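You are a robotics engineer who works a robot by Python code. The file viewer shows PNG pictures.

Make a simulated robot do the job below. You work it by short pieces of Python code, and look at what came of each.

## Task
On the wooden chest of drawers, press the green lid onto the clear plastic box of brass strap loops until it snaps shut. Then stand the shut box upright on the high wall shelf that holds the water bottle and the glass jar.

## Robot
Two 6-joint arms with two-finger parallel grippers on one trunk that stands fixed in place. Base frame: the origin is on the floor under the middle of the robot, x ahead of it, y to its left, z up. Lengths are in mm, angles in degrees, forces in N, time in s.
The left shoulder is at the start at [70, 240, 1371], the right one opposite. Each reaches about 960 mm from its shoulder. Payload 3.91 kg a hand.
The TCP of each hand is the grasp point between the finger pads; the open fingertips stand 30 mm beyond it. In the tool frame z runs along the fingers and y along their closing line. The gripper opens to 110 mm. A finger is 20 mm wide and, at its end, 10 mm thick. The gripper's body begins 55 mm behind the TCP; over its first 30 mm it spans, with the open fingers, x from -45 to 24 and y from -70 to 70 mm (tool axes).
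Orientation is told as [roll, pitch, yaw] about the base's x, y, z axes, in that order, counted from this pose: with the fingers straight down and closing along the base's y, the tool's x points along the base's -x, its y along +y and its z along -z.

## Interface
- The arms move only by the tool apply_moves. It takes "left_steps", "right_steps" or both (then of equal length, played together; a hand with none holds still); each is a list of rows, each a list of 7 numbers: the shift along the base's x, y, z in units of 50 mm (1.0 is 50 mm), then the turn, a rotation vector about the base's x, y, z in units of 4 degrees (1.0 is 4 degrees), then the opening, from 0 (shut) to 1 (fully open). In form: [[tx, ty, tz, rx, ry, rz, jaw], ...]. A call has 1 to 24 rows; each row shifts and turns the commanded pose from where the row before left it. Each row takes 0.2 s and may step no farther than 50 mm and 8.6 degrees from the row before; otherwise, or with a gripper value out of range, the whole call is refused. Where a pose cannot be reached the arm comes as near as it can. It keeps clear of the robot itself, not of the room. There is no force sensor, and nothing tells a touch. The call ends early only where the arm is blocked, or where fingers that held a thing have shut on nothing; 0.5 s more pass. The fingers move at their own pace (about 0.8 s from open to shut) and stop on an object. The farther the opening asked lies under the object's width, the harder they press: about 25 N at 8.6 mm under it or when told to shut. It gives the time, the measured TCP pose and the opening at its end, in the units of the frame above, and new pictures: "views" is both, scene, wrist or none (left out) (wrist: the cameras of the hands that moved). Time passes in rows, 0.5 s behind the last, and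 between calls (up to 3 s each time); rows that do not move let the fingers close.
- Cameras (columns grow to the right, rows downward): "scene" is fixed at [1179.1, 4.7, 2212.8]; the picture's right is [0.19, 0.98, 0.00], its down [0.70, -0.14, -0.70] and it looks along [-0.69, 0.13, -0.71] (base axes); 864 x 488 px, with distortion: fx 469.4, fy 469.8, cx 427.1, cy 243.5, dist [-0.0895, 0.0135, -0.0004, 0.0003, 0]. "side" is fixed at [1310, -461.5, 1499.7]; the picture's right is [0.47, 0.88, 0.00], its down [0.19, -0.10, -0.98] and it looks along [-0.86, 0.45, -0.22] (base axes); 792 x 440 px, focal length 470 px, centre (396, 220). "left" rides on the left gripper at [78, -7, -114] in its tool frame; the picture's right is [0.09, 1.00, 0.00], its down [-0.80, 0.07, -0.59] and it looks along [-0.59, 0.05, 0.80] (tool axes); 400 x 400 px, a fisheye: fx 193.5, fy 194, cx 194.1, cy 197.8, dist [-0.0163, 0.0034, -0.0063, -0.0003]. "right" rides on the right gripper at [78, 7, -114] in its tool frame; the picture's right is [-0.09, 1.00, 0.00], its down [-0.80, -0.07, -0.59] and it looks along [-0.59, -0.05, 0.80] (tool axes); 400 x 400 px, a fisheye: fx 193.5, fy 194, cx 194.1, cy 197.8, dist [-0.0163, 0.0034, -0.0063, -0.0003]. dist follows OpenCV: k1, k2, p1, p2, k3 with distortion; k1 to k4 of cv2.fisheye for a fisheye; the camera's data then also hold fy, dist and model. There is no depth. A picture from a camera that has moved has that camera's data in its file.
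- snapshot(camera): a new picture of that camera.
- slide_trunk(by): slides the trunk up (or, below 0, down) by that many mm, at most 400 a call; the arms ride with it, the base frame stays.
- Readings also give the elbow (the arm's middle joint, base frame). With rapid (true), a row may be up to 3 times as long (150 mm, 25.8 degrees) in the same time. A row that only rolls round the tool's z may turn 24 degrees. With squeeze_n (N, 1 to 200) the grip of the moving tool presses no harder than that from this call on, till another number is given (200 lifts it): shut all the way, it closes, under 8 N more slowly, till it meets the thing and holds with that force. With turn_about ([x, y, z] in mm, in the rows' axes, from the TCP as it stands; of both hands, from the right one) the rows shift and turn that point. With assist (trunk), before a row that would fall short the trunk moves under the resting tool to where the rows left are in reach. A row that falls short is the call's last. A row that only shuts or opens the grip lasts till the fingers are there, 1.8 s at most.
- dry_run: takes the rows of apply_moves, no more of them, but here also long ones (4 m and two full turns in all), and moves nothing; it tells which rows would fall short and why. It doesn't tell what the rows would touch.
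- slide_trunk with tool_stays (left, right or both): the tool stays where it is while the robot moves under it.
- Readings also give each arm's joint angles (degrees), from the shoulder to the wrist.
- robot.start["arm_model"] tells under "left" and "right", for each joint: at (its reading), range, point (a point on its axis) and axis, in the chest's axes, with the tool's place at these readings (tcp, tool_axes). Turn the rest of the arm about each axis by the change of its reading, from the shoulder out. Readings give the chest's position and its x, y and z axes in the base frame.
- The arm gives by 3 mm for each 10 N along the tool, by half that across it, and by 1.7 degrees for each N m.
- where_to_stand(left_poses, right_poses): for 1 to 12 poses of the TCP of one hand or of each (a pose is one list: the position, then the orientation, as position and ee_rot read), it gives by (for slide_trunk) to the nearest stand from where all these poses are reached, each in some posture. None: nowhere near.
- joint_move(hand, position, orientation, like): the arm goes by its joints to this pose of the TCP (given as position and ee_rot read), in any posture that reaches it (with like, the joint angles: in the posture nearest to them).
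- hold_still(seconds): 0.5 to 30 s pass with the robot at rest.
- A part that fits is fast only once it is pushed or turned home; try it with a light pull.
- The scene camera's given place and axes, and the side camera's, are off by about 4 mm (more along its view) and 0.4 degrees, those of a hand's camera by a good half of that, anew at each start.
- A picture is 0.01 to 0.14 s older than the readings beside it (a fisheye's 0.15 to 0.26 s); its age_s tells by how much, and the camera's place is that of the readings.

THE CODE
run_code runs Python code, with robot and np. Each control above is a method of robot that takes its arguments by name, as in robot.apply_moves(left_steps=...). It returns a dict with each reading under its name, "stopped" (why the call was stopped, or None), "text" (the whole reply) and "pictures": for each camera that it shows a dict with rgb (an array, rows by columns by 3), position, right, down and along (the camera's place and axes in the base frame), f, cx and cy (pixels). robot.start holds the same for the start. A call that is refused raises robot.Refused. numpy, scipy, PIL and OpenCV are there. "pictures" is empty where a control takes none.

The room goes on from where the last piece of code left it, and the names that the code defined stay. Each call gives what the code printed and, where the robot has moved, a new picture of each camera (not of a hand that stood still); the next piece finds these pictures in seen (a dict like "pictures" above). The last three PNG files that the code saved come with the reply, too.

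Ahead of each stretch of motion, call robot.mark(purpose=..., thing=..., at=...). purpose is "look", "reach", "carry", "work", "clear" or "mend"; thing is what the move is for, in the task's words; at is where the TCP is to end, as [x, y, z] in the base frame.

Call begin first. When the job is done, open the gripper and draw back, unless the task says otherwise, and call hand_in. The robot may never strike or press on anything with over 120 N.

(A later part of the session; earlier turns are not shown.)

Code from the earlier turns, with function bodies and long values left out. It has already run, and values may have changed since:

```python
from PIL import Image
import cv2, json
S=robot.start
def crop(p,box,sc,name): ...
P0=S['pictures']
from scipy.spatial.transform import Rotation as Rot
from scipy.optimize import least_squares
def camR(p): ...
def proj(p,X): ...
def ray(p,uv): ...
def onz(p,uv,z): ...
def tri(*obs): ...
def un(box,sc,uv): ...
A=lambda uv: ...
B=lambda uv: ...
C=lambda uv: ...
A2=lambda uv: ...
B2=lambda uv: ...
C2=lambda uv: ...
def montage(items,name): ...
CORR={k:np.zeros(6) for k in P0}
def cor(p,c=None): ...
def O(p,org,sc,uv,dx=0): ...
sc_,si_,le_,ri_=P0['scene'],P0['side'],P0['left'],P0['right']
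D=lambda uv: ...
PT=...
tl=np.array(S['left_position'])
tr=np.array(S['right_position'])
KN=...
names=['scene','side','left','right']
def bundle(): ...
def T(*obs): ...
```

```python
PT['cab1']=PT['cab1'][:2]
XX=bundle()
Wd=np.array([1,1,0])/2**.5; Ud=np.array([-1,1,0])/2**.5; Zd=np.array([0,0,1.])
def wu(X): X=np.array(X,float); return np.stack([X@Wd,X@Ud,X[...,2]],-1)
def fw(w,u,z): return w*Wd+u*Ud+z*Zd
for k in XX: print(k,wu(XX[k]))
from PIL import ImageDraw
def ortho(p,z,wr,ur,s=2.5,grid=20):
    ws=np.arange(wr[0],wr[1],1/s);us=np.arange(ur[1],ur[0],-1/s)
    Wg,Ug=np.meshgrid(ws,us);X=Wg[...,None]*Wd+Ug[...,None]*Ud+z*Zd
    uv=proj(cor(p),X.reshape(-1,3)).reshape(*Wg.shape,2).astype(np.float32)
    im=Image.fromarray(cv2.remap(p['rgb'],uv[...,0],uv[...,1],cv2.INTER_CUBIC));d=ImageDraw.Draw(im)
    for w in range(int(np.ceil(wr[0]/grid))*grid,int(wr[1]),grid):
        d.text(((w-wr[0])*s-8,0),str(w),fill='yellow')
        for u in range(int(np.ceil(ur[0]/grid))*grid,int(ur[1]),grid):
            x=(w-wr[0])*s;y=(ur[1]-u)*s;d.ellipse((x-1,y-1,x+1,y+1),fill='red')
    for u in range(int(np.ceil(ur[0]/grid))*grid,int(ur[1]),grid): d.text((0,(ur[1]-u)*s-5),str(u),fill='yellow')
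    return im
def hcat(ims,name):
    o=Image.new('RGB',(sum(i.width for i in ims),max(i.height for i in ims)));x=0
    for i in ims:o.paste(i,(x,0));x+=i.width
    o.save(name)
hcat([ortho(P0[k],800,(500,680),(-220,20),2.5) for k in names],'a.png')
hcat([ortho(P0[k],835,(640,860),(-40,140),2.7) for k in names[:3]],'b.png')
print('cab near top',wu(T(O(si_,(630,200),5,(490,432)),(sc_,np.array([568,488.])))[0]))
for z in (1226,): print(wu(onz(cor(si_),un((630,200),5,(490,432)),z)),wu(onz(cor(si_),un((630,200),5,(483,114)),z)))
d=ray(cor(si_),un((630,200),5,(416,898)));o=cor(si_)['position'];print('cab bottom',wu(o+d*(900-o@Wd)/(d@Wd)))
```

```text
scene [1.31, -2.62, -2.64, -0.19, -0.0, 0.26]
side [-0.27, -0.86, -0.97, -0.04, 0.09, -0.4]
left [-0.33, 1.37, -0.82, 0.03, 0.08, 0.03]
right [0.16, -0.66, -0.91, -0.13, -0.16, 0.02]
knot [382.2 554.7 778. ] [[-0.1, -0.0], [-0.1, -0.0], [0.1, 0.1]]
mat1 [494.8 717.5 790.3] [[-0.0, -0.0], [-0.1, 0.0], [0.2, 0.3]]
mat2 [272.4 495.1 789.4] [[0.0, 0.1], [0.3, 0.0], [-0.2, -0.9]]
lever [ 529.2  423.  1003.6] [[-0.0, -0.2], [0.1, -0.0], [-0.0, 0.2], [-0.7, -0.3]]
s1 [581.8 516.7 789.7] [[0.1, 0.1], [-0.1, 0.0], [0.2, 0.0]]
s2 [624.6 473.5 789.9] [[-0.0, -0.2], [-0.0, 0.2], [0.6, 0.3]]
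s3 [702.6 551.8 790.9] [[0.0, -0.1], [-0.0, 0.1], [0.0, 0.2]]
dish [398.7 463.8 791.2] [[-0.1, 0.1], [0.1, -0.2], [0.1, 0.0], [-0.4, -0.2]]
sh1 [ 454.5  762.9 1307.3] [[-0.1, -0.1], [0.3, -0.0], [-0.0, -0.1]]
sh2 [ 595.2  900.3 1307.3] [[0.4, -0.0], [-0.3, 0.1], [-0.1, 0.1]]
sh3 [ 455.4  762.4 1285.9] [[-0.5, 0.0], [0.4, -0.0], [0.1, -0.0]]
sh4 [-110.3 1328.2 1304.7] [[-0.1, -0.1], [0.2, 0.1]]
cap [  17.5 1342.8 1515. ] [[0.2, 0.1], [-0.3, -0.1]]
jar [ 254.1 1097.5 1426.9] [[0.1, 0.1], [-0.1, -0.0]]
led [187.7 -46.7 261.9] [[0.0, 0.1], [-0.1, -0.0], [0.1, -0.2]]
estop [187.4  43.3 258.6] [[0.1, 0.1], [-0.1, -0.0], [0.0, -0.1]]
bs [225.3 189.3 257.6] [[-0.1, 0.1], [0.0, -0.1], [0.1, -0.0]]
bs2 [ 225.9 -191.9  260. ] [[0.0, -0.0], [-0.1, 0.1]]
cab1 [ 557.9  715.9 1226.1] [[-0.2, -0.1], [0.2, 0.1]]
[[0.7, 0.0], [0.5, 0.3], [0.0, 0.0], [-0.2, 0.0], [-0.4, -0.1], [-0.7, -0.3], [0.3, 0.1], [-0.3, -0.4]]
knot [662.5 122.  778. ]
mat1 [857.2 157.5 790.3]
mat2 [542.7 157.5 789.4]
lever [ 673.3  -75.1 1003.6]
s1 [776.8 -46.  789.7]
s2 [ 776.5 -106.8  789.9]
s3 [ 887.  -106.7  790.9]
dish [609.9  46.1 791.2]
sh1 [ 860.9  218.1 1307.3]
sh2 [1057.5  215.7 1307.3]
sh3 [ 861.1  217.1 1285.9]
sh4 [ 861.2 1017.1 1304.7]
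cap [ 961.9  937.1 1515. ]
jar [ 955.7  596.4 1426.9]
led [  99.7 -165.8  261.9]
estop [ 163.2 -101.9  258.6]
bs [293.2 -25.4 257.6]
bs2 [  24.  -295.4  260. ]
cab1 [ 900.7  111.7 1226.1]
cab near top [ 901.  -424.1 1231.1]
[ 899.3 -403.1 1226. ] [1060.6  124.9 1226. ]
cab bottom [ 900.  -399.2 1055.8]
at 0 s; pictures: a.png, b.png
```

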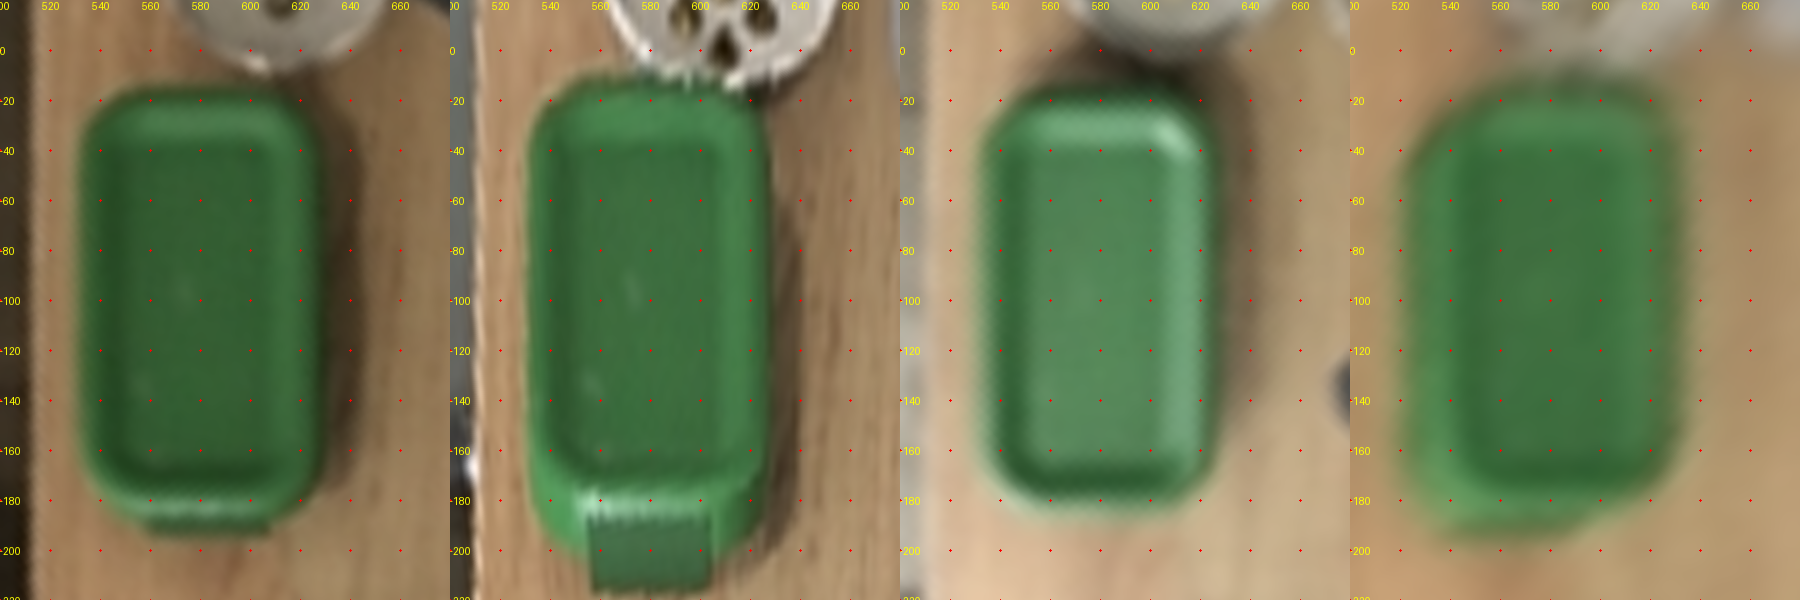

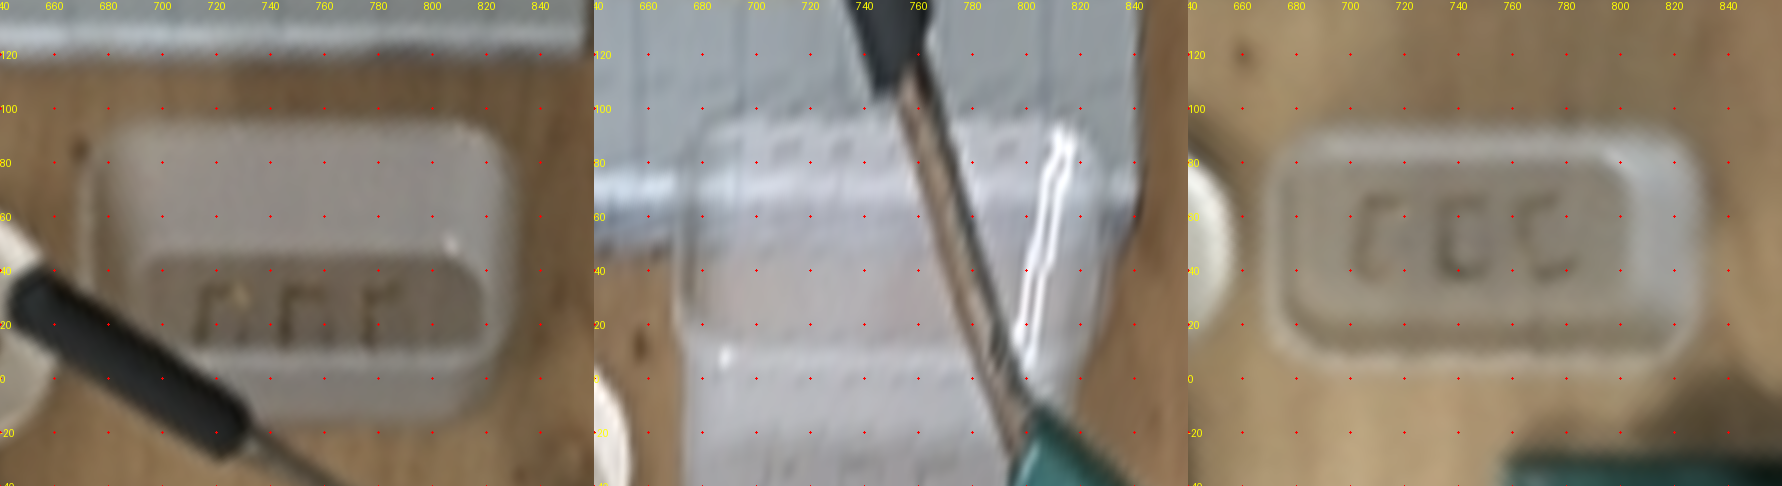

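```python
AM=S['arm_model']['left']
R0=np.diag([-1.,1,-1])
def Rtool(rpy): return Rot.from_euler('xyz',rpy,degrees=True).as_matrix()@R0
def rpy_of(R): return Rot.from_matrix(R@R0.T).as_euler('xyz',degrees=True)
def fk(q,chest=(2.2,0.1,1371)):
    M=np.eye(4);pts=[]
    for i in range(7):
        a=np.array(AM['axis'][i]);p=np.array(AM['point'][i]);pts.append(M[:3,:3]@p+M[:3,3]+chest)
        if not a.any(): continue
        R=Rot.from_rotvec(a/np.linalg.norm(a)*np.radians(q[i]-AM['at'][i])).as_matrix()
        N=np.eye(4);N[:3,:3]=R;N[:3,3]=p-R@p;M=M@N
    return M[:3,:3]@np.array(AM['tcp'])+M[:3,3]+chest, M[:3,:3]@np.array(AM['tool_axes']).T, np.array(pts)
def ik(pos,rpy,q0,chest=(2.2,0.1,1371)):
    idx=[0,1,3,4,5,6];Rt=Rtool(rpy)
    def full(v): q=np.zeros(7);q[idx]=v;return q
    def r(v):
        p,R,_=fk(full(v),chest);return np.r_[p-pos,200*Rot.from_matrix(R@Rt.T).as_rotvec()]
    rg=np.array(AM['range'])[idx]
    s=least_squares(r,np.clip(np.array(q0)[idx],rg[:,0]+.01,rg[:,1]-.01),bounds=(rg[:,0],rg[:,1]))
    return full(s.x),np.linalg.norm(s.fun)
def trace(wps,q,n=5):
    for a,b in zip(wps[:-1],wps[1:]):
        for t in np.linspace(0,1,n+1)[1:]:
            v=np.array(a)*(1-t)+np.array(b)*t;ch=(2.2,.1,v[6])
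            q,e=ik(fw(*v[:3]),v[3:6],q,ch)
        print(v,q,round(e,1),'elbow',wu(fk(q,ch)[2][3]))
    return q
q=trace([[693,52,1468,0,0,0,1371],[590,-30,1080,0,0,-30,1371],[560,-100,900,0,0,-45,1371],[579,-100,813,0,0,-45,1371],[579,-60,880,0,0,-45,1371],[600,50,890,0,0,0,1371],[750,50,880,0,0,45,1371],[750,50,850,0,0,45,1371],[750,100,1100,0,0,45,1371],[750,250,1400,0,0,90,1371],[930,330,1400,0,0,135,1445],[930,330,1370,0,0,135,1445],[950,290,1370,0,0,45,1445]],AM['at'])
for w,u,z,yaw in[(930,330,1400,135),(930,330,1400,-45),(950,290,1400,45),(940,330,1375,135)]:
    print(robot.where_to_stand(left_poses=[list(fw(w,u,z))+[0,0,yaw]])['text'])
```

```text
[ 590.  -30. 1080.    0.    0.  -30. 1371.] [-43.7 139.2   0.  121.6 102.5 -29.   15. ] 0.0 elbow [ 570.4  148.4 1582.8]
[ 560. -100.  900.    0.    0.  -45. 1371.] [-66.  147.    0.  114.6  39.9  -5.   64.6] 78.7 elbow [ 605.1   50.7 1493.8]
[ 579. -100.  813.    0.    0.  -45. 1371.] [-66.  147.    0.  112.6  64.2  -5.8  40.2] 151.0 elbow [ 605.1   50.7 1493.8]
[ 579.  -60.  880.    0.    0.  -45. 1371.] [-66.  147.    0.  113.5  71.3  -9.3  33.3] 76.7 elbow [ 605.1   50.7 1493.8]
[ 600.   50.  890.    0.    0.    0. 1371.] [-66.  126.4   0.  112.2  68.5 -17.8  61.6] 36.6 elbow [ 615.6  191.3 1452.7]
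[ 750.   50.  880.    0.    0.   45. 1371.] [-66.  127.3   0.   93.3 118.8 -16.9  54. ] 64.6 elbow [ 616.2  184.7 1455. ]
[ 750.   50.  850.    0.    0.   45. 1371.] [-66.  125.3   0.   94.4 113.  -15.1  57.9] 91.0 elbow [ 614.8  198.1 1450.3]
[ 750.  100. 1100.    0.    0.   45. 1371.] [-29.6 108.5   0.   97.9 104.  -58.3  53.8] 0.0 elbow [ 552.   337.9 1475.1]
[ 750.  250. 1400.    0.    0.   90. 1371.] [  20.9  101.9    0.    81.6   98.7 -115.    81.1] 24.7 elbow [ 495.   412.3 1457.7]
[ 930.  330. 1400.    0.    0.  135. 1445.] [-39.7 117.4   0.   29.7 136.8 -89.5  84.5] 0.0 elbow [ 572.8  282.  1578.3]
[ 930.  330. 1370.    0.    0.  135. 1445.] [-39.7 115.8   0.   33.2 135.9 -86.1  85.9] 0.0 elbow [ 571.7  290.5 1570.3]
[ 950.  290. 1370.    0.    0.   45. 1445.] [-50.7 120.8   0.   26.6 146.9 -86.8  -5.3] 0.0 elbow [ 592.1  246.  1563.5]
by: None
by: None
by: None
by: None
at 0 s; pictures: scene, side
```

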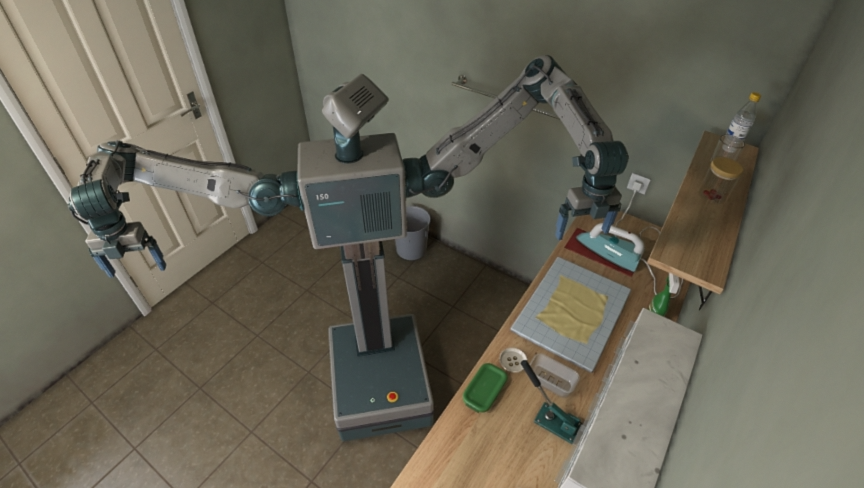

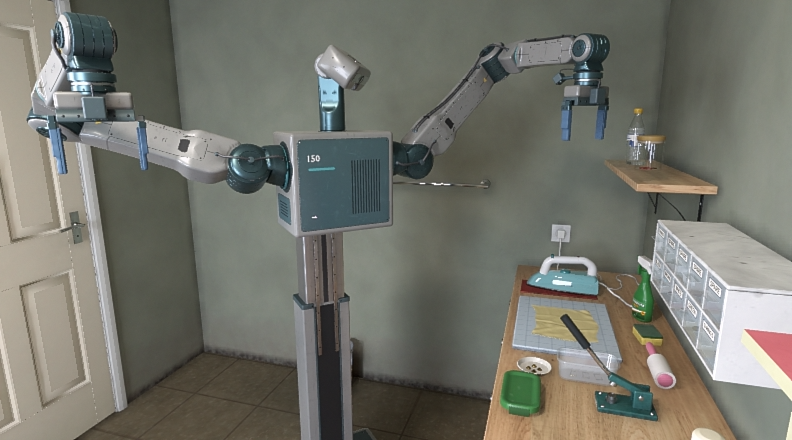

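```python
def wts(*ps):
    r=robot.where_to_stand(left_poses=[[float(x) for x in list(fw(*p[:3]))+list(p[3:6])] for p in ps]);return r['text']
for p in [(693,52,1468,0,0,0),(579,-100,813,0,0,-45),(750,50,850,0,0,45),(800,280,1370,0,0,45),(880,280,1370,0,0,45),(920,280,1370,0,0,45),(950,280,1370,0,0,45),(915,310,1370,0,0,135),(950,300,1370,0,-10,45),(950,300,1370,0,-15,45),(950,300,1370,0,-20,45),(950,330,1370,0,-30,45),(950,330,1410,0,-30,45),(950,330,1370,0,-45,45)]:
    q,e=ik(fw(*p[:3]),p[3:],[-30,110,0,50,130,-80,10],(2.2,.1,1445))
    print(p,wts(p),q,round(e,1))
```

```text
(693, 52, 1468, 0, 0, 0) by: 0.0 [ -1.6 127.8   0.  100.7 127.1 -81.9   8.5] 0.0
(579, -100, 813, 0, 0, -45) by: 0.0 [  4.6  11.7   0.   81.3  11.7 -86.1 -46.8] 0.0
(750, 50, 850, 0, 0, 45) by: -100.0 [ 11.1  34.1   0.   65.   33.9 -80.4  31.1] 0.0
(800, 280, 1370, 0, 0, 45) by: -100.0 [  19.7   90.     0.    72.3   84.1 -114.5   26.4] 30.8
(880, 280, 1370, 0, 0, 45) by: 0.0 [-13.  108.2   0.   59.4 112.1 -87.9  16.1] 0.0
(920, 280, 1370, 0, 0, 45) by: None [-32.9 116.5   0.   44.8 130.8 -83.4   5.2] 0.0
(950, 280, 1370, 0, 0, 45) by: None [-49.8 121.3   0.   28.4 146.4 -86.1  -3.9] 0.0
(915, 310, 1370, 0, 0, 135) by: None [-29.8 113.8   0.   43.7 127.1 -84.9  93.4] 0.0
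(950, 300, 1370, 0, -10, 45) by: None [-31.1 114.6   0.   44.2 127.7 -74.1   4.2] 0.0
(950, 300, 1370, 0, -15, 45) by: 0.0 [-22.5 111.1   0.   50.9 117.6 -70.2   9.3] 0.0
(950, 300, 1370, 0, -20, 45) by: 0.0 [-13.6 106.8   0.   56.8 106.4 -68.2  14.3] 0.0
(950, 330, 1370, 0, -30, 45) by: 0.0 [ 16.6  90.    0.   60.7  74.3 -77.1  14.6] 8.7
(950, 330, 1410, 0, -30, 45) by: 0.0 [ 23.1  90.    0.   61.8  71.2 -81.2  14. ] 0.2
(950, 330, 1370, 0, -45, 45) by: -100.0 [ 14.4  90.    0.   62.3  70.2 -67.8  18.5] 42.8
at 0 s; pictures: scene, side
```

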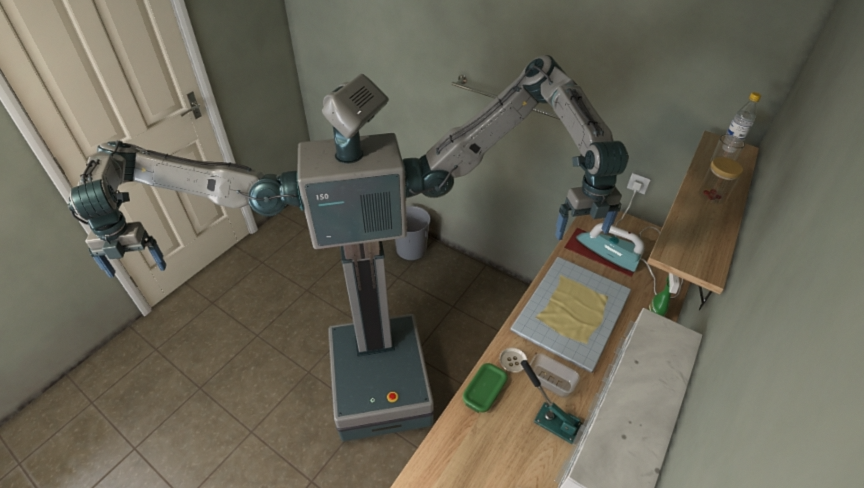

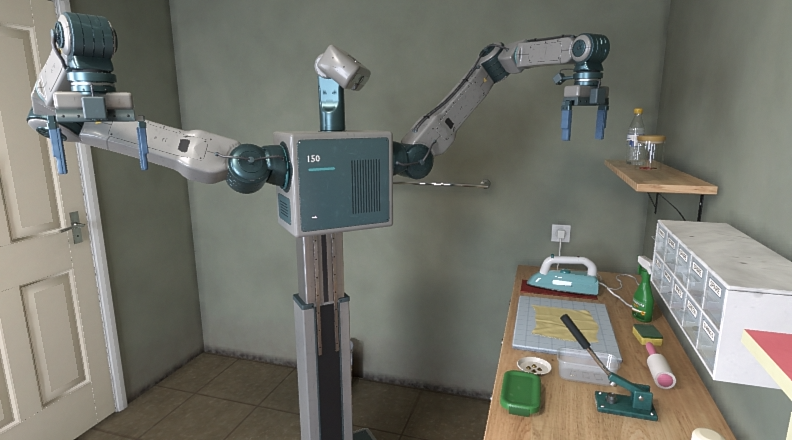

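```python
for cz in (971,1071):
  for tl_ in (-17,):
    print(cz,tl_)
    q=trace([[693,52,1468,0,0,0,1371],[693,52,1468-1371+cz,0,0,0,cz],[600,0,990,0,tl_/2,-22,cz],[565,-95,890,0,tl_,-45,cz],[579,-92,813,0,tl_,-45,cz],[579,-60,880,0,tl_,-45,cz],[600,50,890,0,tl_,0,cz],[742,50,880,0,tl_,45,cz],[742,50,850,0,tl_,45,cz],[742,50,900,0,tl_,45,cz],[742,50,900+1371-cz,0,tl_,45,1371],[770,150,1400,0,tl_,45,1371],[860,260,1400,0,tl_,45,1371],[945,320,1400,0,tl_,45,1371],[945,320,1375,0,tl_,45,1371],[930,320,1440,0,tl_,45,1371],[760,160,1480,0,tl_,45,1371]],AM['at'])
print(wts((945,320,1400,0,-17,45),(945,320,1375,0,-17,45),(930,320,1440,0,-17,45)))
print(wts((945,330,1400,0,-20,45),(945,330,1375,0,-20,45),(925,330,1440,0,-20,45)))
print('pink',T((ri_,np.array([254,142.])),(si_,un((630,200),5,(572,647)))))
print(onz(cor(ri_),(223,168),0),onz(cor(ri_),(178,214),0))
```

```text
971 -17
[ 693.   52. 1068.    0.    0.    0.  971.] [ -0.6 135.3   0.   93.6 135.3 -86.9   2.5] 0.0 elbow [ 439.3  308.2 1263.1]
[600.    0.  990.    0.   -8.5 -22.  971. ] [  5.8 131.4   0.  117.9 130.3 -68.9  -1. ] 0.0 elbow [ 431.3  343.4 1243.6]
[565. -95. 890.   0. -17. -45. 971.] [-12.9 143.4   0.  125.  140.9 -35.2 -25.9] 0.0 elbow [ 457.7  228.2 1288.2]
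[579. -92. 813.   0. -17. -45. 971.] [-23.5 139.2   0.  125.1 127.2 -27.1 -18.3] 0.0 elbow [ 509.   209.7 1248.7]
[579. -60. 880.   0. -17. -45. 971.] [ -8.8 130.3   0.  125.4 125.9 -44.1 -18.2] 0.0 elbow [ 482.9  299.1 1231. ]
[600.  50. 890.   0. -17.   0. 971.] [ 20.4  90.    0.  129.3  92.5 -97.9  39.4] 26.7 elbow [522.6 397.2 978.8]
[742.  50. 880.   0. -17.  45. 971.] [  29.4   69.4    0.   110.3   64.3 -115.    59.1] 8.6 elbow [553.5 329.3 856.1]
[742.  50. 850.   0. -17.  45. 971.] [  26.8   67.1    0.   110.2   61.1 -115.    58.8] 0.9 elbow [550.3 324.  838.7]
[742.  50. 900.   0. -17.  45. 971.] [  31.3   70.8    0.   110.2   66.3 -115.    59.2] 14.1 elbow [555.  332.5 866.8]
[ 742.   50. 1300.    0.  -17.   45. 1371.] [  31.3   70.8    0.   110.2   66.3 -115.    59.2] 14.1 elbow [ 555.   332.5 1266.8]
[ 770.  150. 1400.    0.  -17.   45. 1371.] [  36.9   85.7    0.    99.1   76.7 -115.    48. ] 8.0 elbow [ 533.   385.2 1359.2]
[ 860.  260. 1400.    0.  -17.   45. 1371.] [  45.1   81.8    0.    76.1   60.7 -115.    21.8] 5.0 elbow [ 545.9  368.  1344.5]
[ 945.  320. 1400.    0.  -17.   45. 1371.] [  81.9   64.     0.    43.7   13.4 -113.1  -10.6] 0.0 elbow [ 608.   253.1 1366.5]
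[ 945.  320. 1375.    0.  -17.   45. 1371.] [  74.1   66.3    0.    46.7   21.3 -111.9   -7.2] 0.0 elbow [ 601.   270.  1346.2]
[ 930.  320. 1440.    0.  -17.   45. 1371.] [  91.5   61.5    0.    41.     3.9 -115.   -14.5] 8.5 elbow [ 612.3  237.1 1397.1]
[ 760.  160. 1480.    0.  -17.   45. 1371.] [ 15.3 117.9   0.   91.7 106.  -92.6  44.7] 0.0 elbow [ 453.4  399.  1562. ]
1071 -17
[ 693.   52. 1168.    0.    0.    0. 1071.] [ -0.6 135.3   0.   93.6 135.3 -86.9   2.5] 0.0 elbow [ 439.3  308.2 1363.1]
[ 600.     0.   990.     0.    -8.5  -22.  1071. ] [ -0.3 119.    0.  124.6 112.9 -65.5   9.6] 0.0 elbow [ 487.9  359.5 1270.1]
[ 565.  -95.  890.    0.  -17.  -45. 1071.] [-27.  140.9   0.  127.2 122.2 -22.1 -12.7] 0.0 elbow [ 516.6  188.9 1346.5]
[ 579.  -92.  813.    0.  -17.  -45. 1071.] [-39.9 140.6   0.  123.9 106.4 -13.4  -1.4] 0.0 elbow [ 557.6  150.3 1302.5]
[ 579.  -60.  880.    0.  -17.  -45. 1071.] [-23.3 127.2   0.  127.2 108.6 -32.6  -8. ] 0.0 elbow [ 532.5  269.5 1291.5]
[ 600.   50.  890.    0.  -17.    0. 1071.] [  0.7  90.    0.  131.4  79.5 -85.3  42.5] 37.5 elbow [ 523.5  396.3 1072. ]
[ 742.   50.  880.    0.  -17.   45. 1071.] [  15.3   68.5    0.   110.8   59.3 -104.2   60.8] 0.0 elbow [531.  348.6 932.3]
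[ 742.   50.  850.    0.  -17.   45. 1071.] [  11.4   67.7    0.   110.5   57.3 -100.7   60.9] 0.0 elbow [523.5 352.8 923.2]
[ 742.   50.  900.    0.  -17.   45. 1071.] [  18.3   68.5    0.   110.8   60.2 -107.    60.4] 0.0 elbow [536.1 343.4 935.6]
[ 742.   50. 1200.    0.  -17.   45. 1371.] [  18.3   68.5    0.   110.8   60.2 -107.    60.4] 0.0 elbow [ 536.1  343.4 1235.6]
[ 770.  150. 1400.    0.  -17.   45. 1371.] [ 18.9 103.9   0.   97.6  92.7 -96.3  50. ] 0.0 elbow [ 491.7  411.2 1471.2]
[ 860.  260. 1400.    0.  -17.   45. 1371.] [ 16.6 102.2   0.   74.8  89.  -94.3  27.5] 0.0 elbow [ 498.8  407.9 1460.2]
[ 945.  320. 1400.    0.  -17.   45. 1371.] [-17.6 116.    0.   43.7 119.3 -78.5   4.3] 0.0 elbow [ 531.7  329.2 1537.3]
[ 945.  320. 1375.    0.  -17.   45. 1371.] [-16.2 113.7   0.   46.7 116.4 -76.7   6.2] 0.0 elbow [ 530.8  340.  1524.6]
[ 930.  320. 1440.    0.  -17.   45. 1371.] [-13.3 117.7   0.   44.1 117.6 -82.6   4.8] 0.0 elbow [ 520.8  332.6 1552.6]
[ 760.  160. 1480.    0.  -17.   45. 1371.] [ 15.3 117.9   0.   91.7 106.  -92.6  44.7] 0.0 elbow [ 453.4  399.  1562. ]
by: 0.0
by: 0.0
pink (array([ 792.2, -138.9, 1115.9]), [[51.9, 90.0], [-315.3, 59.6]])
[1100.1 -327.6    0. ] [1608.8 -808.3    0. ]
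at 0 s; pictures: scene, side
```

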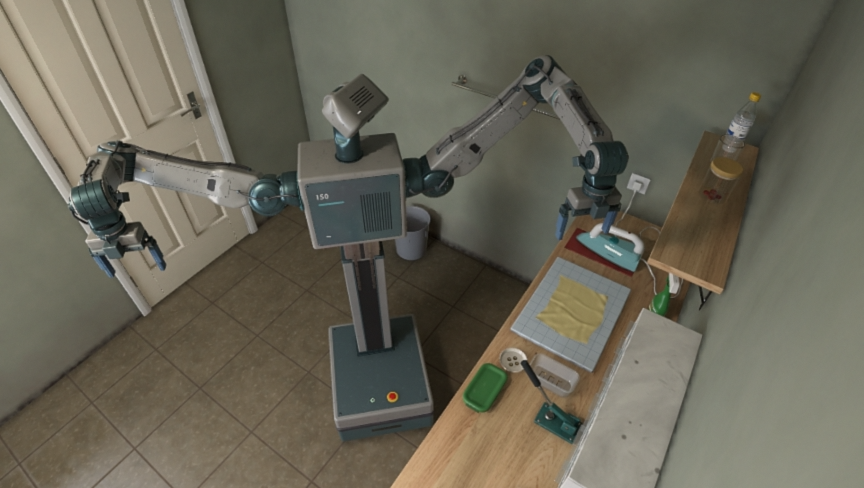

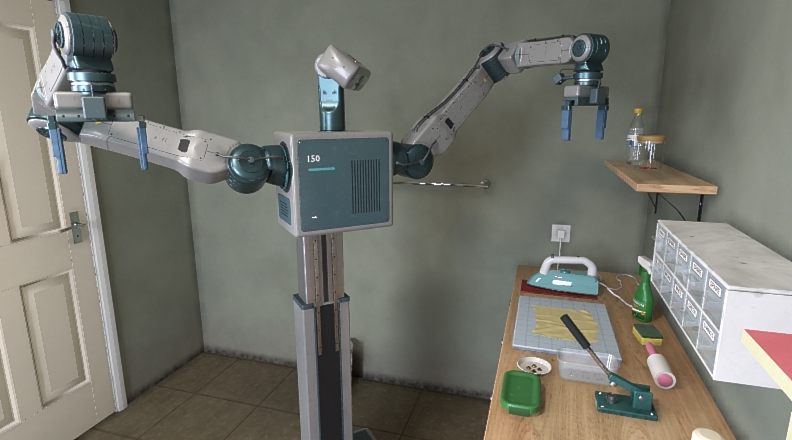

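```python
qU=[-5,125,0,105,120,-60,10]
for tl_ in(0,-12,-17):
  for cz in(871,971,1071):
    print('tilt',tl_,'chest',cz)
    for nm,p in[('lid',(579,-96,813,0,tl_,-45)),('lidup',(570,-90,880,0,tl_,-45)),('mid',(600,0,960,0,tl_,-20)),('mid2',(660,45,980,0,tl_,15)),('boxup',(745,50,920,0,tl_,45)),('box',(745,50,850,0,tl_,45))]:
        q,e=ik(fw(*p[:3]),p[3:],qU,(2.2,.1,cz));print('  ',nm,q,round(e,1))
for cz in (1371,1431):
  for tl_ in(-12,-17):
    for p in[(745,50,900+cz-971),(745,50,1400),(800,200,1405),(870,280,1405),(945,320,1405),(945,320,1375),(925,320,1450)]:
        q,e=ik(fw(*p[:3]),(0,tl_,45),qU,(2.2,.1,cz));print(cz,tl_,p,q,round(e,1))
```

```text
tilt 0 chest 871
   lid [-13.6 147.    0.  118.9 143.9 -48.6 -29.2] 31.6
   lidup [ -5.4 147.    0.  116.8 148.7 -57.2 -32.1] 39.2
   mid [  3.  144.6   0.  108.  143.8 -78.4  -9.5] 0.0
   mid2 [  2.8 137.3   0.   97.9 137.3 -87.1  20.3] 0.0
   boxup [ -9.  133.1   0.   88.3 133.3 -82.2  43.8] 0.0
   box [-11.3 127.5   0.   93.9 126.9 -76.4  48.1] 0.0
tilt 0 chest 971
   lid [-26.3 147.    0.  121.7 134.1 -35.6 -21.7] 24.0
   lidup [-16.6 147.    0.  121.8 139.9 -44.4 -25.4] 25.4
   mid [ -1.7 135.6   0.  117.2 131.7 -69.4  -0. ] 0.0
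   mid2 [  1.2 126.3   0.  107.6 125.4 -81.   29.2] 0.0
   boxup [-12.9 125.4   0.   95.6 124.2 -74.   49.8] 0.0
   box [-18.3 121.4   0.   98.4 118.7 -67.6  52.8] 0.0
tilt 0 chest 1071
   lid [-40.8 147.    0.  121.  121.5 -22.9 -11.9] 25.8
   lidup [-30.4 147.    0.  123.6 128.3 -31.3 -16.3] 20.9
   mid [-10.7 127.7   0.  122.7 117.6 -61.4   9.1] 0.0
   mid2 [ -3.6 115.    0.  113.5 111.8 -77.   36.8] 0.0
   boxup [-21.4 120.4   0.   99.1 116.9 -64.3  53.7] 0.0
   box [-30.8 120.3   0.   99.1 115.  -55.1  54.6] 0.0
tilt -12 chest 871
   lid [-12.7 147.    0.  120.5 146.4 -41.8 -30.3] 3.6
   lidup [ -4.2 147.    0.  118.2 151.5 -50.8 -33.3] 11.3
   mid [ 10.  137.3   0.  112.4 138.9 -71.5  -5.2] 0.0
   mid2 [ 10.1 133.1   0.  104.5 128.8 -79.4  26. ] 0.0
   boxup [ -3.2 131.    0.   96.5 121.1 -75.   51.8] 0.0
   box [ -5.4 124.3   0.  101.9 112.4 -71.4  57.7] 0.0
tilt -12 chest 971
   lid [-25.5 145.4   0.  123.6 133.5 -28.3 -21.2] 0.0
   lidup [-15.4 146.    0.  123.7 140.8 -37.4 -25.6] 0.0
   mid [  7.2 123.8   0.  121.7 121.7 -67.6   6.8] 0.0
   mid2 [ 10.4 117.9   0.  114.2 112.5 -79.   37. ] 0.0
   boxup [ -7.  121.5   0.  103.6 108.7 -69.9  60.1] 0.0
   box [-12.3 116.4   0.  106.3 100.7 -65.5  64.7] 0.0
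tilt -12 chest 1071
   lid [-41.1 146.3   0.  122.6 115.9 -15.   -6.8] 0.0
   lidup [-29.4 144.1   0.  125.6 124.3 -24.2 -13.6] 0.0
   mid [  1.3 108.6   0.  127.2 102.4 -68.5  16.5] 0.0
   mid2 [ 16.   90.    0.  120.1  89.6 -95.7  44.6] 1.4
   boxup [-15.5 115.1   0.  106.9  97.9 -62.8  66.5] 0.0
   box [-25.7 115.1   0.  106.9  93.1 -53.6  70.5] 0.0
tilt -17 chest 871
   lid [-11.3 143.9   0.  121.6 145.  -39.2 -29.8] 0.0
   lidup [ -3.7 146.9   0.  118.9 152.7 -48.  -33.7] 0.0
   mid [ 13.3 133.5   0.  114.3 135.8 -69.3  -2.8] 0.0
   mid2 [ 13.2 130.8   0.  107.3 124.4 -76.8  28.8] 0.0
   boxup [ -1.1 129.9   0.   99.8 115.3 -72.7  55.6] 0.0
   box [ -3.2 122.6   0.  105.1 105.7 -70.3  62. ] 0.0
tilt -17 chest 971
   lid [-24.  140.5   0.  124.8 129.1 -26.2 -19.5] 0.0
   lidup [-13.6 141.    0.  125.  137.2 -35.4 -23.9] 0.0
   mid [ 12.  116.9   0.  123.6 116.1 -69.2  10.3] 0.0
   mid2 [ 15.  112.8   0.  117.  106.  -80.5  40.4] 0.0
   boxup [ -4.7 119.6   0.  106.8 101.6 -69.3  64.5] 0.0
   box [-10.  113.9   0.  109.5  92.8 -66.   69.5] 0.0
tilt -17 chest 1071
   lid [-40.3 141.8   0.  123.6 108.2 -12.6  -2.4] 0.0
   lidup [-28.  138.9   0.  126.8 118.6 -22.5 -11. ] 0.0
   mid [ 13.   90.    0.  128.7  92.7 -84.7  19.2] 3.0
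   mid2 [ 16.   90.    0.  121.9  86.2 -94.   46.2] 10.3
   boxup [-13.3 112.4   0.  110.   89.6 -63.6  71.5] 0.0
   box [-24.1 112.8   0.  109.9  83.8 -54.4  76.8] 0.0
1371 -12 (745, 50, 1300) [ -8.2 119.8   0.  104.6 106.3 -68.8  61.5] 0.0
1371 -12 (745, 50, 1400) [ -3.7 129.1   0.   98.2 118.6 -73.9  53.5] 0.0
1371 -12 (800, 200, 1405) [ 18.  103.7   0.   86.6  94.6 -99.7  39.5] 0.0
1371 -12 (870, 280, 1405) [  6.  108.7   0.   65.9 100.4 -91.9  21. ] 0.0
1371 -12 (945, 320, 1405) [-27.  119.3   0.   34.6 128.8 -83.9  -1.2] 0.0
1371 -12 (945, 320, 1375) [  82.5   63.2    0.    39.2   11.2 -113.9  -11.7] 0.0
1371 -12 (925, 320, 1450) [-20.2 120.6   0.   36.6 124.7 -88.2   0.4] 0.0
1371 -17 (745, 50, 1300) [ -5.9 117.7   0.  107.8  99.  -68.6  66. ] 0.0
1371 -17 (745, 50, 1400) [ -1.5 127.9   0.  101.5 112.6 -72.   57.5] 0.0
1371 -17 (800, 200, 1405) [  29.6   94.1    0.    90.3   81.7 -107.2   40.2] 0.0
1371 -17 (870, 280, 1405) [ 14.8 103.6   0.   70.6  90.6 -93.   23.7] 0.0
1371 -17 (945, 320, 1405) [-17.9 116.5   0.   43.  119.9 -78.9   3.9] 0.0
1371 -17 (945, 320, 1375) [  74.1   66.3    0.    46.7   21.3 -111.9   -7.2] 0.0
1371 -17 (925, 320, 1450) [-11.9 118.    0.   44.6 116.9 -83.7   5.2] 0.0
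1431 -12 (745, 50, 1360) [ -8.2 119.8   0.  104.6 106.3 -68.8  61.5] 0.0
1431 -12 (745, 50, 1400) [ -5.9 123.3   0.  102.5 111.2 -70.9  58.5] 0.0
1431 -12 (800, 200, 1405) [  25.5   90.     0.    88.3   80.8 -109.    40.1] 12.1
1431 -12 (870, 280, 1405) [ 18.9  94.9   0.   70.9  83.1 -98.5  23.5] 0.0
1431 -12 (945, 320, 1405) [-24.1 114.5   0.   42.7 123.1 -78.2   3.1] 0.0
1431 -12 (945, 320, 1375) [-23.9 112.3   0.   45.4 121.2 -75.5   4.6] 0.0
1431 -12 (925, 320, 1450) [-15.2 114.8   0.   46.  117.1 -83.4   5.8] 0.0
1431 -17 (745, 50, 1360) [ -5.9 117.7   0.  107.8  99.  -68.6  66. ] 0.0
1431 -17 (745, 50, 1400) [ -3.7 121.6   0.  105.7 104.4 -70.   62.9] 0.0
1431 -17 (800, 200, 1405) [  25.6   90.     0.    90.1   78.  -107.3   41. ] 21.4
1431 -17 (870, 280, 1405) [  26.5   90.     0.    72.3   74.2 -101.6   23.2] 9.6
1431 -17 (945, 320, 1405) [  64.8   69.     0.    49.7   30.6 -109.3   -3.1] 0.0
1431 -17 (945, 320, 1375) [-14.5 108.3   0.   51.9 110.3 -72.8   9.6] 0.0
1431 -17 (925, 320, 1450) [  69.9   69.     0.    53.    27.4 -115.    -3.8] 2.4
at 0 s; pictures: none, as the robot has not moved
```

```python
robot.mark(purpose="reach",thing="green lid",at=[float(x) for x in fw(579,-94,812)])
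r=robot.slide_trunk(by=-400);print(r['text'])
def snap(k):
    p=robot.snapshot(camera=k)['pictures'][k];p['name']=k;return p
L1=snap('left');print(L1['position'])
crop(L1,(0,0,400,260),3.5,'a.png')
hcat([ortho(L1,835,(640,860),(-40,140),4),ortho(L1,800,(500,680),(-220,20),3)],'b.png')
```

```text
clock: 5.6
left_position: [453.1, 526.3, 1069.2]
left_ee_rot: [0.0, 0.0, -0.1]
left_grip_width: 109.8
left_joint angles: [-0.2, 135.4, 0.0, 93.5, 135.3, -87.3, 2.5]
left_elbow: [92.1, 528.7, 1263.6]
right_position: [351.6, -530.2, 1038.7]
right_ee_rot: [0.1, 0.1, 0.0]
right_grip_width: 110.0
right_joint angles: [26.1, 110.7, 0.0, 109.4, 118.0, -108.0, 19.0]
right_elbow: [26.0, -624.3, 1107.8]
trunk travel left (down, up): [-466.0, 474.0]
chest position: [0.9, -0.9, 971.2]
chest axes: [[1.0, 0.0, -0.0016], [0.0, 1.0, 0.0003], [0.0016, -0.0003, 1.0]]
[ 374.8  518.8 1183.6]
at 6 s; pictures: scene, right, left, side, a.png, b.png
```

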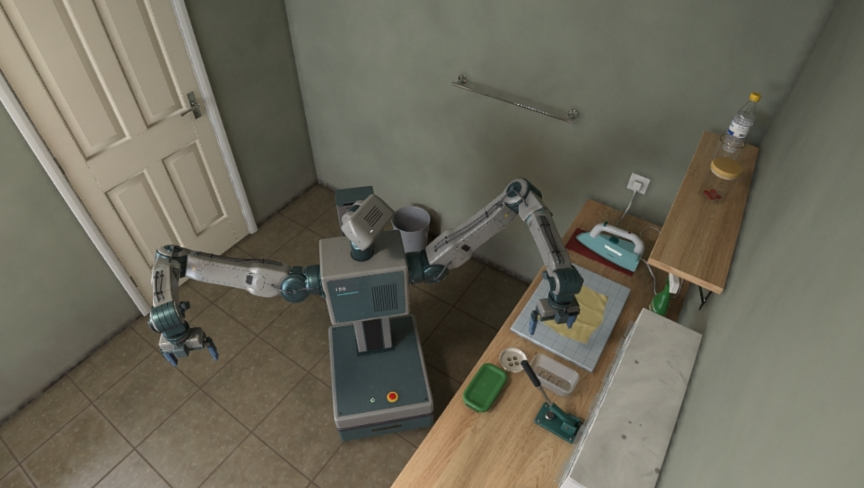

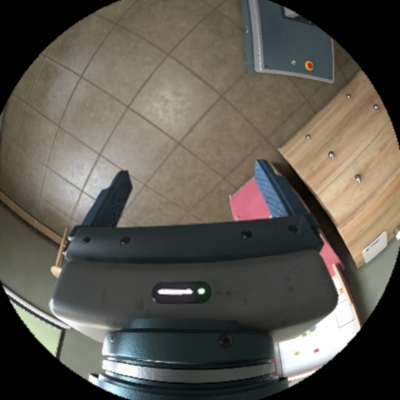

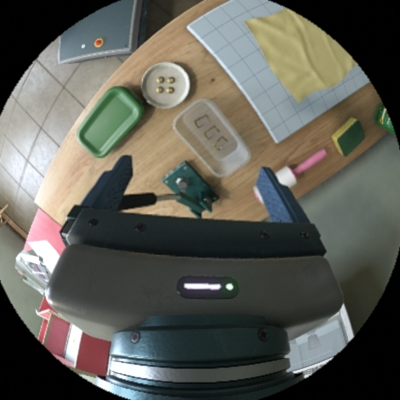

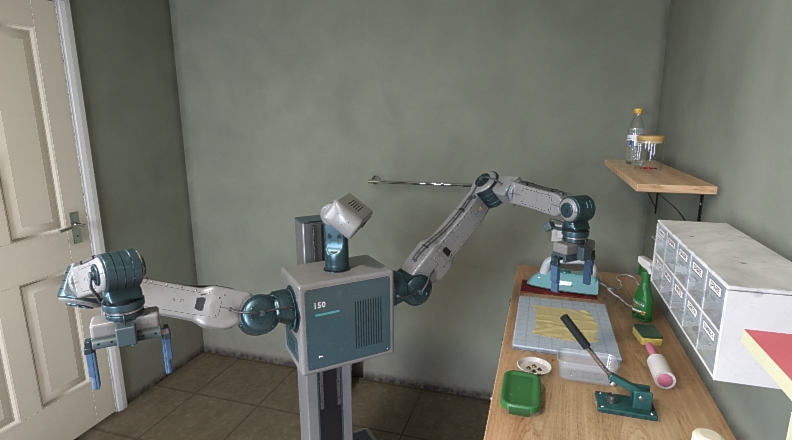

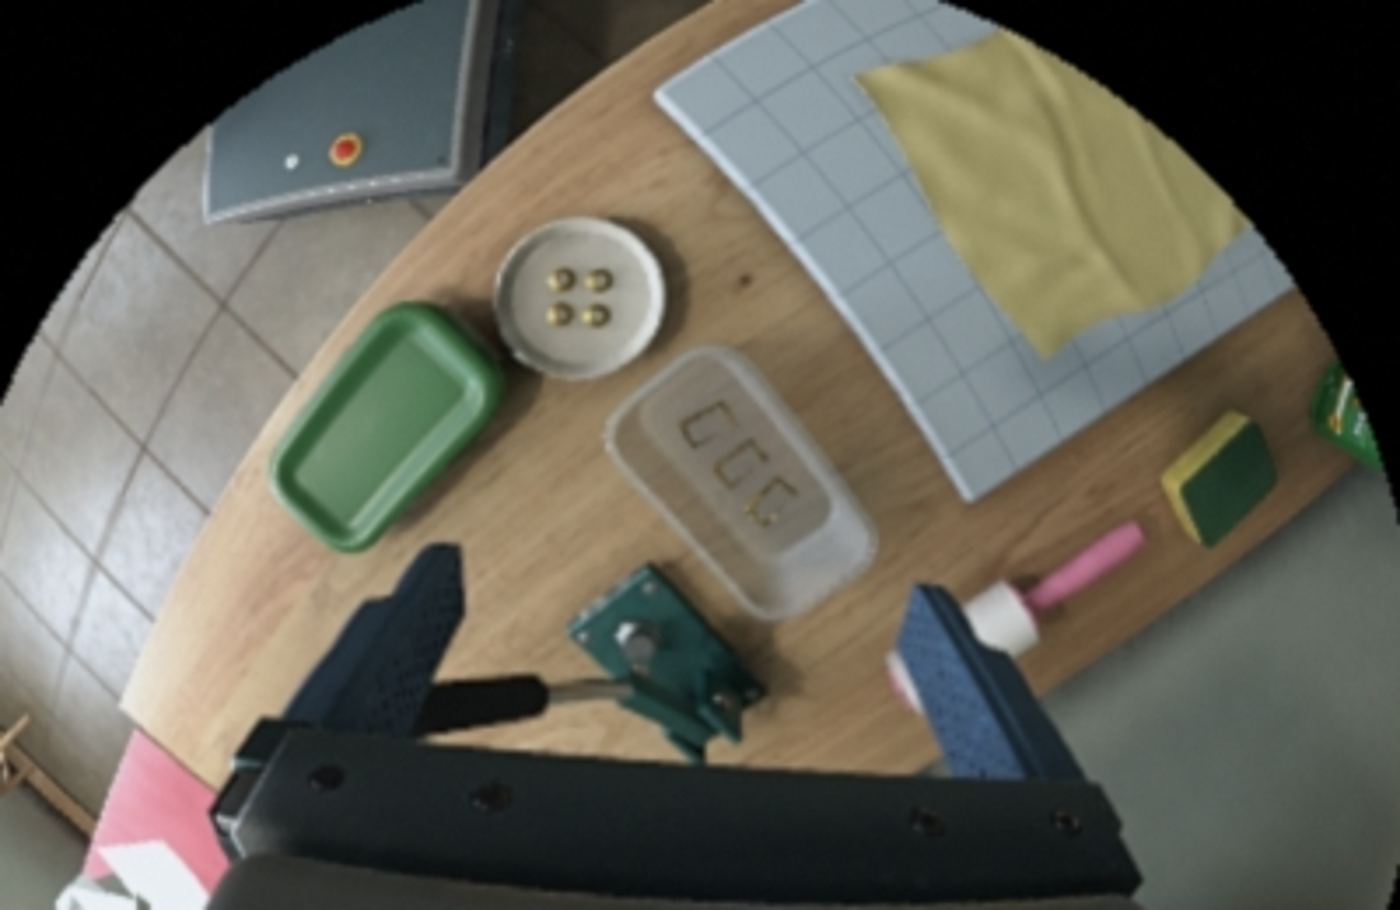

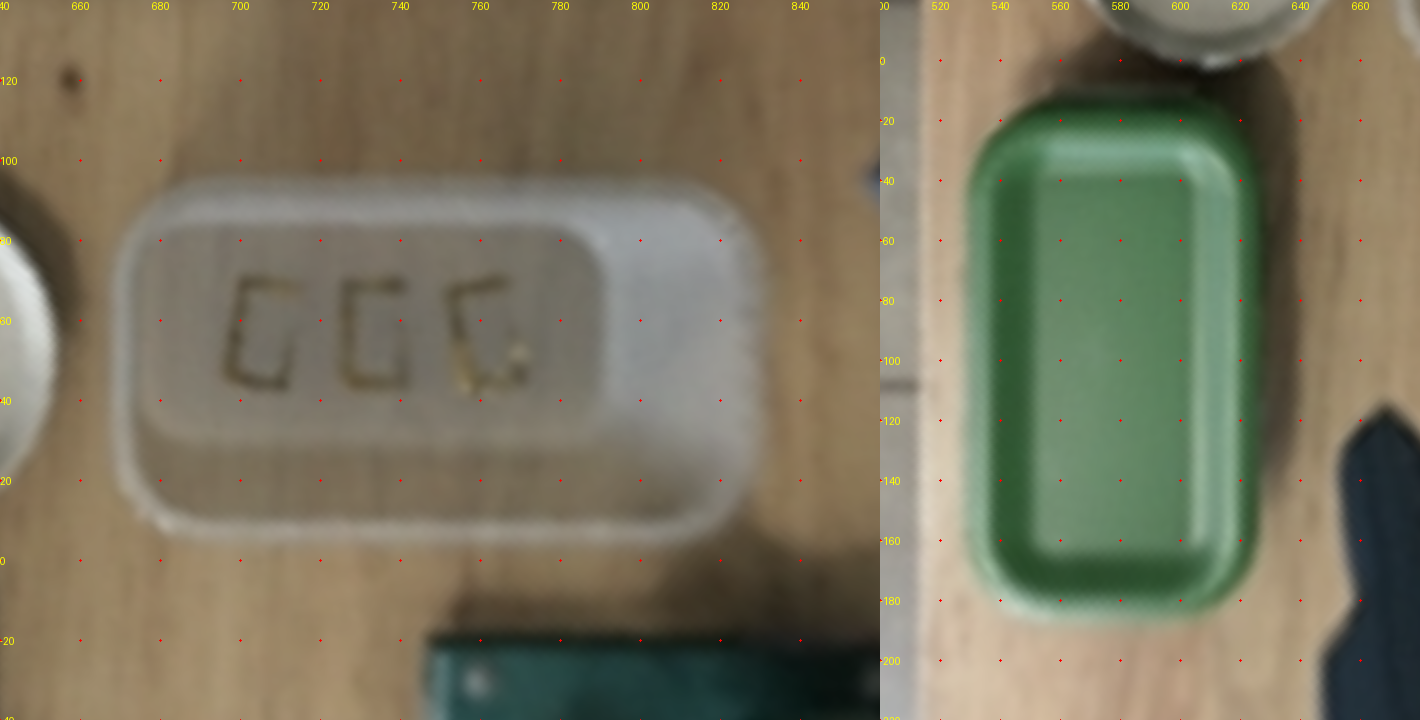

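```python
from scipy.interpolate import PchipInterpolator
last=r
def cur():
    return np.r_[wu(last['left_position']),last['left_ee_rot']]
def path(wps,v=35,wdeg=6,start=None,nmin=3):
    W=np.array([cur() if start is None else start]+[list(w) for w in wps],float)
    seg=np.maximum(np.maximum(np.linalg.norm(np.diff(W[:,:3],axis=0),axis=1)/v,np.linalg.norm(np.diff(W[:,3:],axis=0),axis=1)/wdeg),1e-3)
    s=np.r_[0,np.cumsum(seg)];f=PchipInterpolator(s,W)
    n=max(nmin,int(np.ceil(s[-1]+1.5)))
    wt=np.minimum(1,np.minimum(np.arange(n)+.8,np.arange(n)[::-1]+.6)/2.0);t=np.r_[0,np.cumsum(wt)]/wt.sum()*s[-1]
    return f(t)
def rows_of(Pp,jaw):
    out=[];n=len(Pp)-1;jaw=np.broadcast_to(jaw,(n,))
    for a,b,j in zip(Pp[:-1],Pp[1:],jaw):
        d=(fw(*b[:3])-fw(*a[:3]))/50;rv=np.degrees(Rot.from_matrix(Rtool(b[3:])@Rtool(a[3:]).T).as_rotvec())/4
        out.append([float(x) for x in np.r_[d,rv,j]])
    return out
LEV=np.array([fw(673,-75,1004)*(1-t)+fw(795,-76,850)*t for t in np.linspace(0,1,40)])
BOXES=[((-10,-70,-55),(10,70,30)),((-45,-72,-85),(24,72,-55)),((-47,-78,-112),(30,78,-85)),((-42,-42,-150),(42,42,-110)),((40,-25,-140),(102,12,-100))]
def clear(p):
    c=(LEV-fw(*p[:3]))@Rtool(p[3:]);d=[np.linalg.norm(np.maximum(np.maximum(np.array(lo)-c,c-hi),0),axis=1).min() for lo,hi in BOXES]
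    d.append(np.linalg.norm(c-[0,0,-190],axis=1).min()-68)
    return min(d)-12
def check(Pp,jaw=1):
    q=last['left_joint angles'];ch=last['chest position']
    for p in Pp:
        q,e=ik(fw(*p[:3]),p[3:],q,ch);print(p,q,round(e,1),'lever',round(clear(p)))
    print(robot.dry_run(left_steps=rows_of(Pp,jaw))['text'])
def go(Pp,jaw,**k):
    global last
    last=robot.apply_moves(left_steps=rows_of(Pp,jaw),**k)
    print('stopped',last['stopped'],'| aim',Pp[-1],'| at',cur(),'| grip',last['left_grip_width'],'| q',last['left_joint angles'],'| chest',last['chest position'])
    return last
TL=-16
Pa=path([[600,15,985,0,-9,-24],[570,-60,915,0,TL,-42],[574,-93,865,0,TL,-45]])
check(Pa)
print(clear(np.array([578.5,-94,812,0,TL,-45])))
```

```text
[ 692.5   51.8 1069.2    0.     0.    -0.1] [ -0.8 135.5   0.   93.2 135.5 -86.9   2.2] 0.0 lever 70
[ 681.5   51.2 1061.9    0.    -0.8   -2.3] [  1.1 134.3   0.   96.4 134.2 -85.9   2.3] 0.0 lever 72
[ 658.1   47.1 1045.     0.    -2.7   -7.2] [  4.7 131.7   0.  102.9 131.7 -83.5   2.4] 0.0 lever 83
[ 635.1   38.9 1025.8    0.    -4.7  -12.7] [  7.5 129.3   0.  109.1 129.5 -80.6   2. ] 0.0 lever 92
[ 615.8   28.  1006.2    0.    -6.8  -18.2] [  8.9 127.3   0.  114.3 127.6 -77.2   1. ] 0.0 lever 89
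[600.7  15.7 986.1   0.   -8.9 -23.7] [  9.  125.6   0.  118.5 126.  -73.4  -0.7] 0.0 lever 74
[588.   -2.1 966.    0.  -11.4 -29.8] [  7.4 125.5   0.  121.8 125.4 -67.5  -4.1] 0.0 lever 52
[576.9 -27.2 945.5   0.  -14.1 -36.1] [  3.2 128.2   0.  124.1 127.2 -58.7  -9.6] 0.0 lever 24
[570.5 -52.5 923.3   0.  -15.9 -40.9] [ -2.7 132.8   0.  125.1 130.6 -49.3 -15.7] 0.0 lever 16
[570.3 -72.9 897.7   0.  -16.  -43.5] [ -9.2 137.6   0.  125.  133.8 -41.5 -20.3] 0.0 lever 13
[572.4 -87.7 874.2   0.  -16.  -44.8] [-14.6 140.9   0.  124.5 136.1 -35.7 -23.3] 0.0 lever 16
[574. -93. 865.   0. -16. -45.] [-16.7 142.1   0.  124.2 137.  -33.7 -24.2] 0.0 lever 21
every row is in reach
20.655327506006998
at 6 s; pictures: scene, side
```

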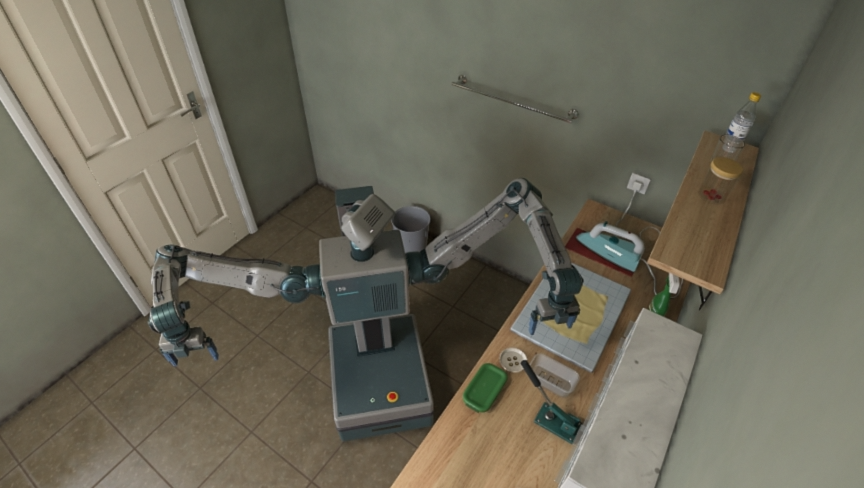

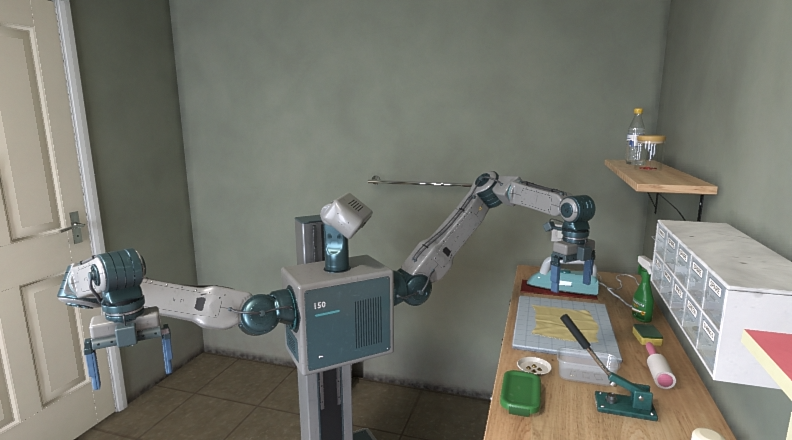

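```python
Pa=path([[635,40,1012,0,-5,-12],[595,12,960,0,-10,-25]])
print([round(clear(p)) for p in Pa])
go(Pa,1)
L2=snap('left')
Pb=path([[572,-45,895,0,TL,-41],[576,-92,855,0,TL,-45]],v=30)
print([round(clear(p)) for p in Pb])
if min(clear(p) for p in Pb)>15 and last['stopped'] is None:
    go(Pb,1)
L3=snap('left')
montage([(L2,(0,0,400,260),2.4),(L3,(0,0,400,260),2.4)],'a.png')
hcat([ortho(L2,835,(640,860),(-40,140),3.5),ortho(L2,800,(500,680),(-220,20),3),ortho(L3,800,(500,680),(-220,20),3)],'b.png')
```

```text
[70, 71, 79, 90, 86, 78, 68, 64]
stopped None | aim [595.  12. 960.   0. -10. -25.] | at [595.7  12.5 961.1   0.1  -9.8 -24.8] | grip 109.8 | q [9.7, 121.1, 0.0, 121.8, 121.2, -72.9, 2.4] | chest [0.7, -0.8, 971.2]
[64, 57, 41, 27, 15, 12, 22, 25]
at 8 s; pictures: scene, left, side, a.png, b.png
```

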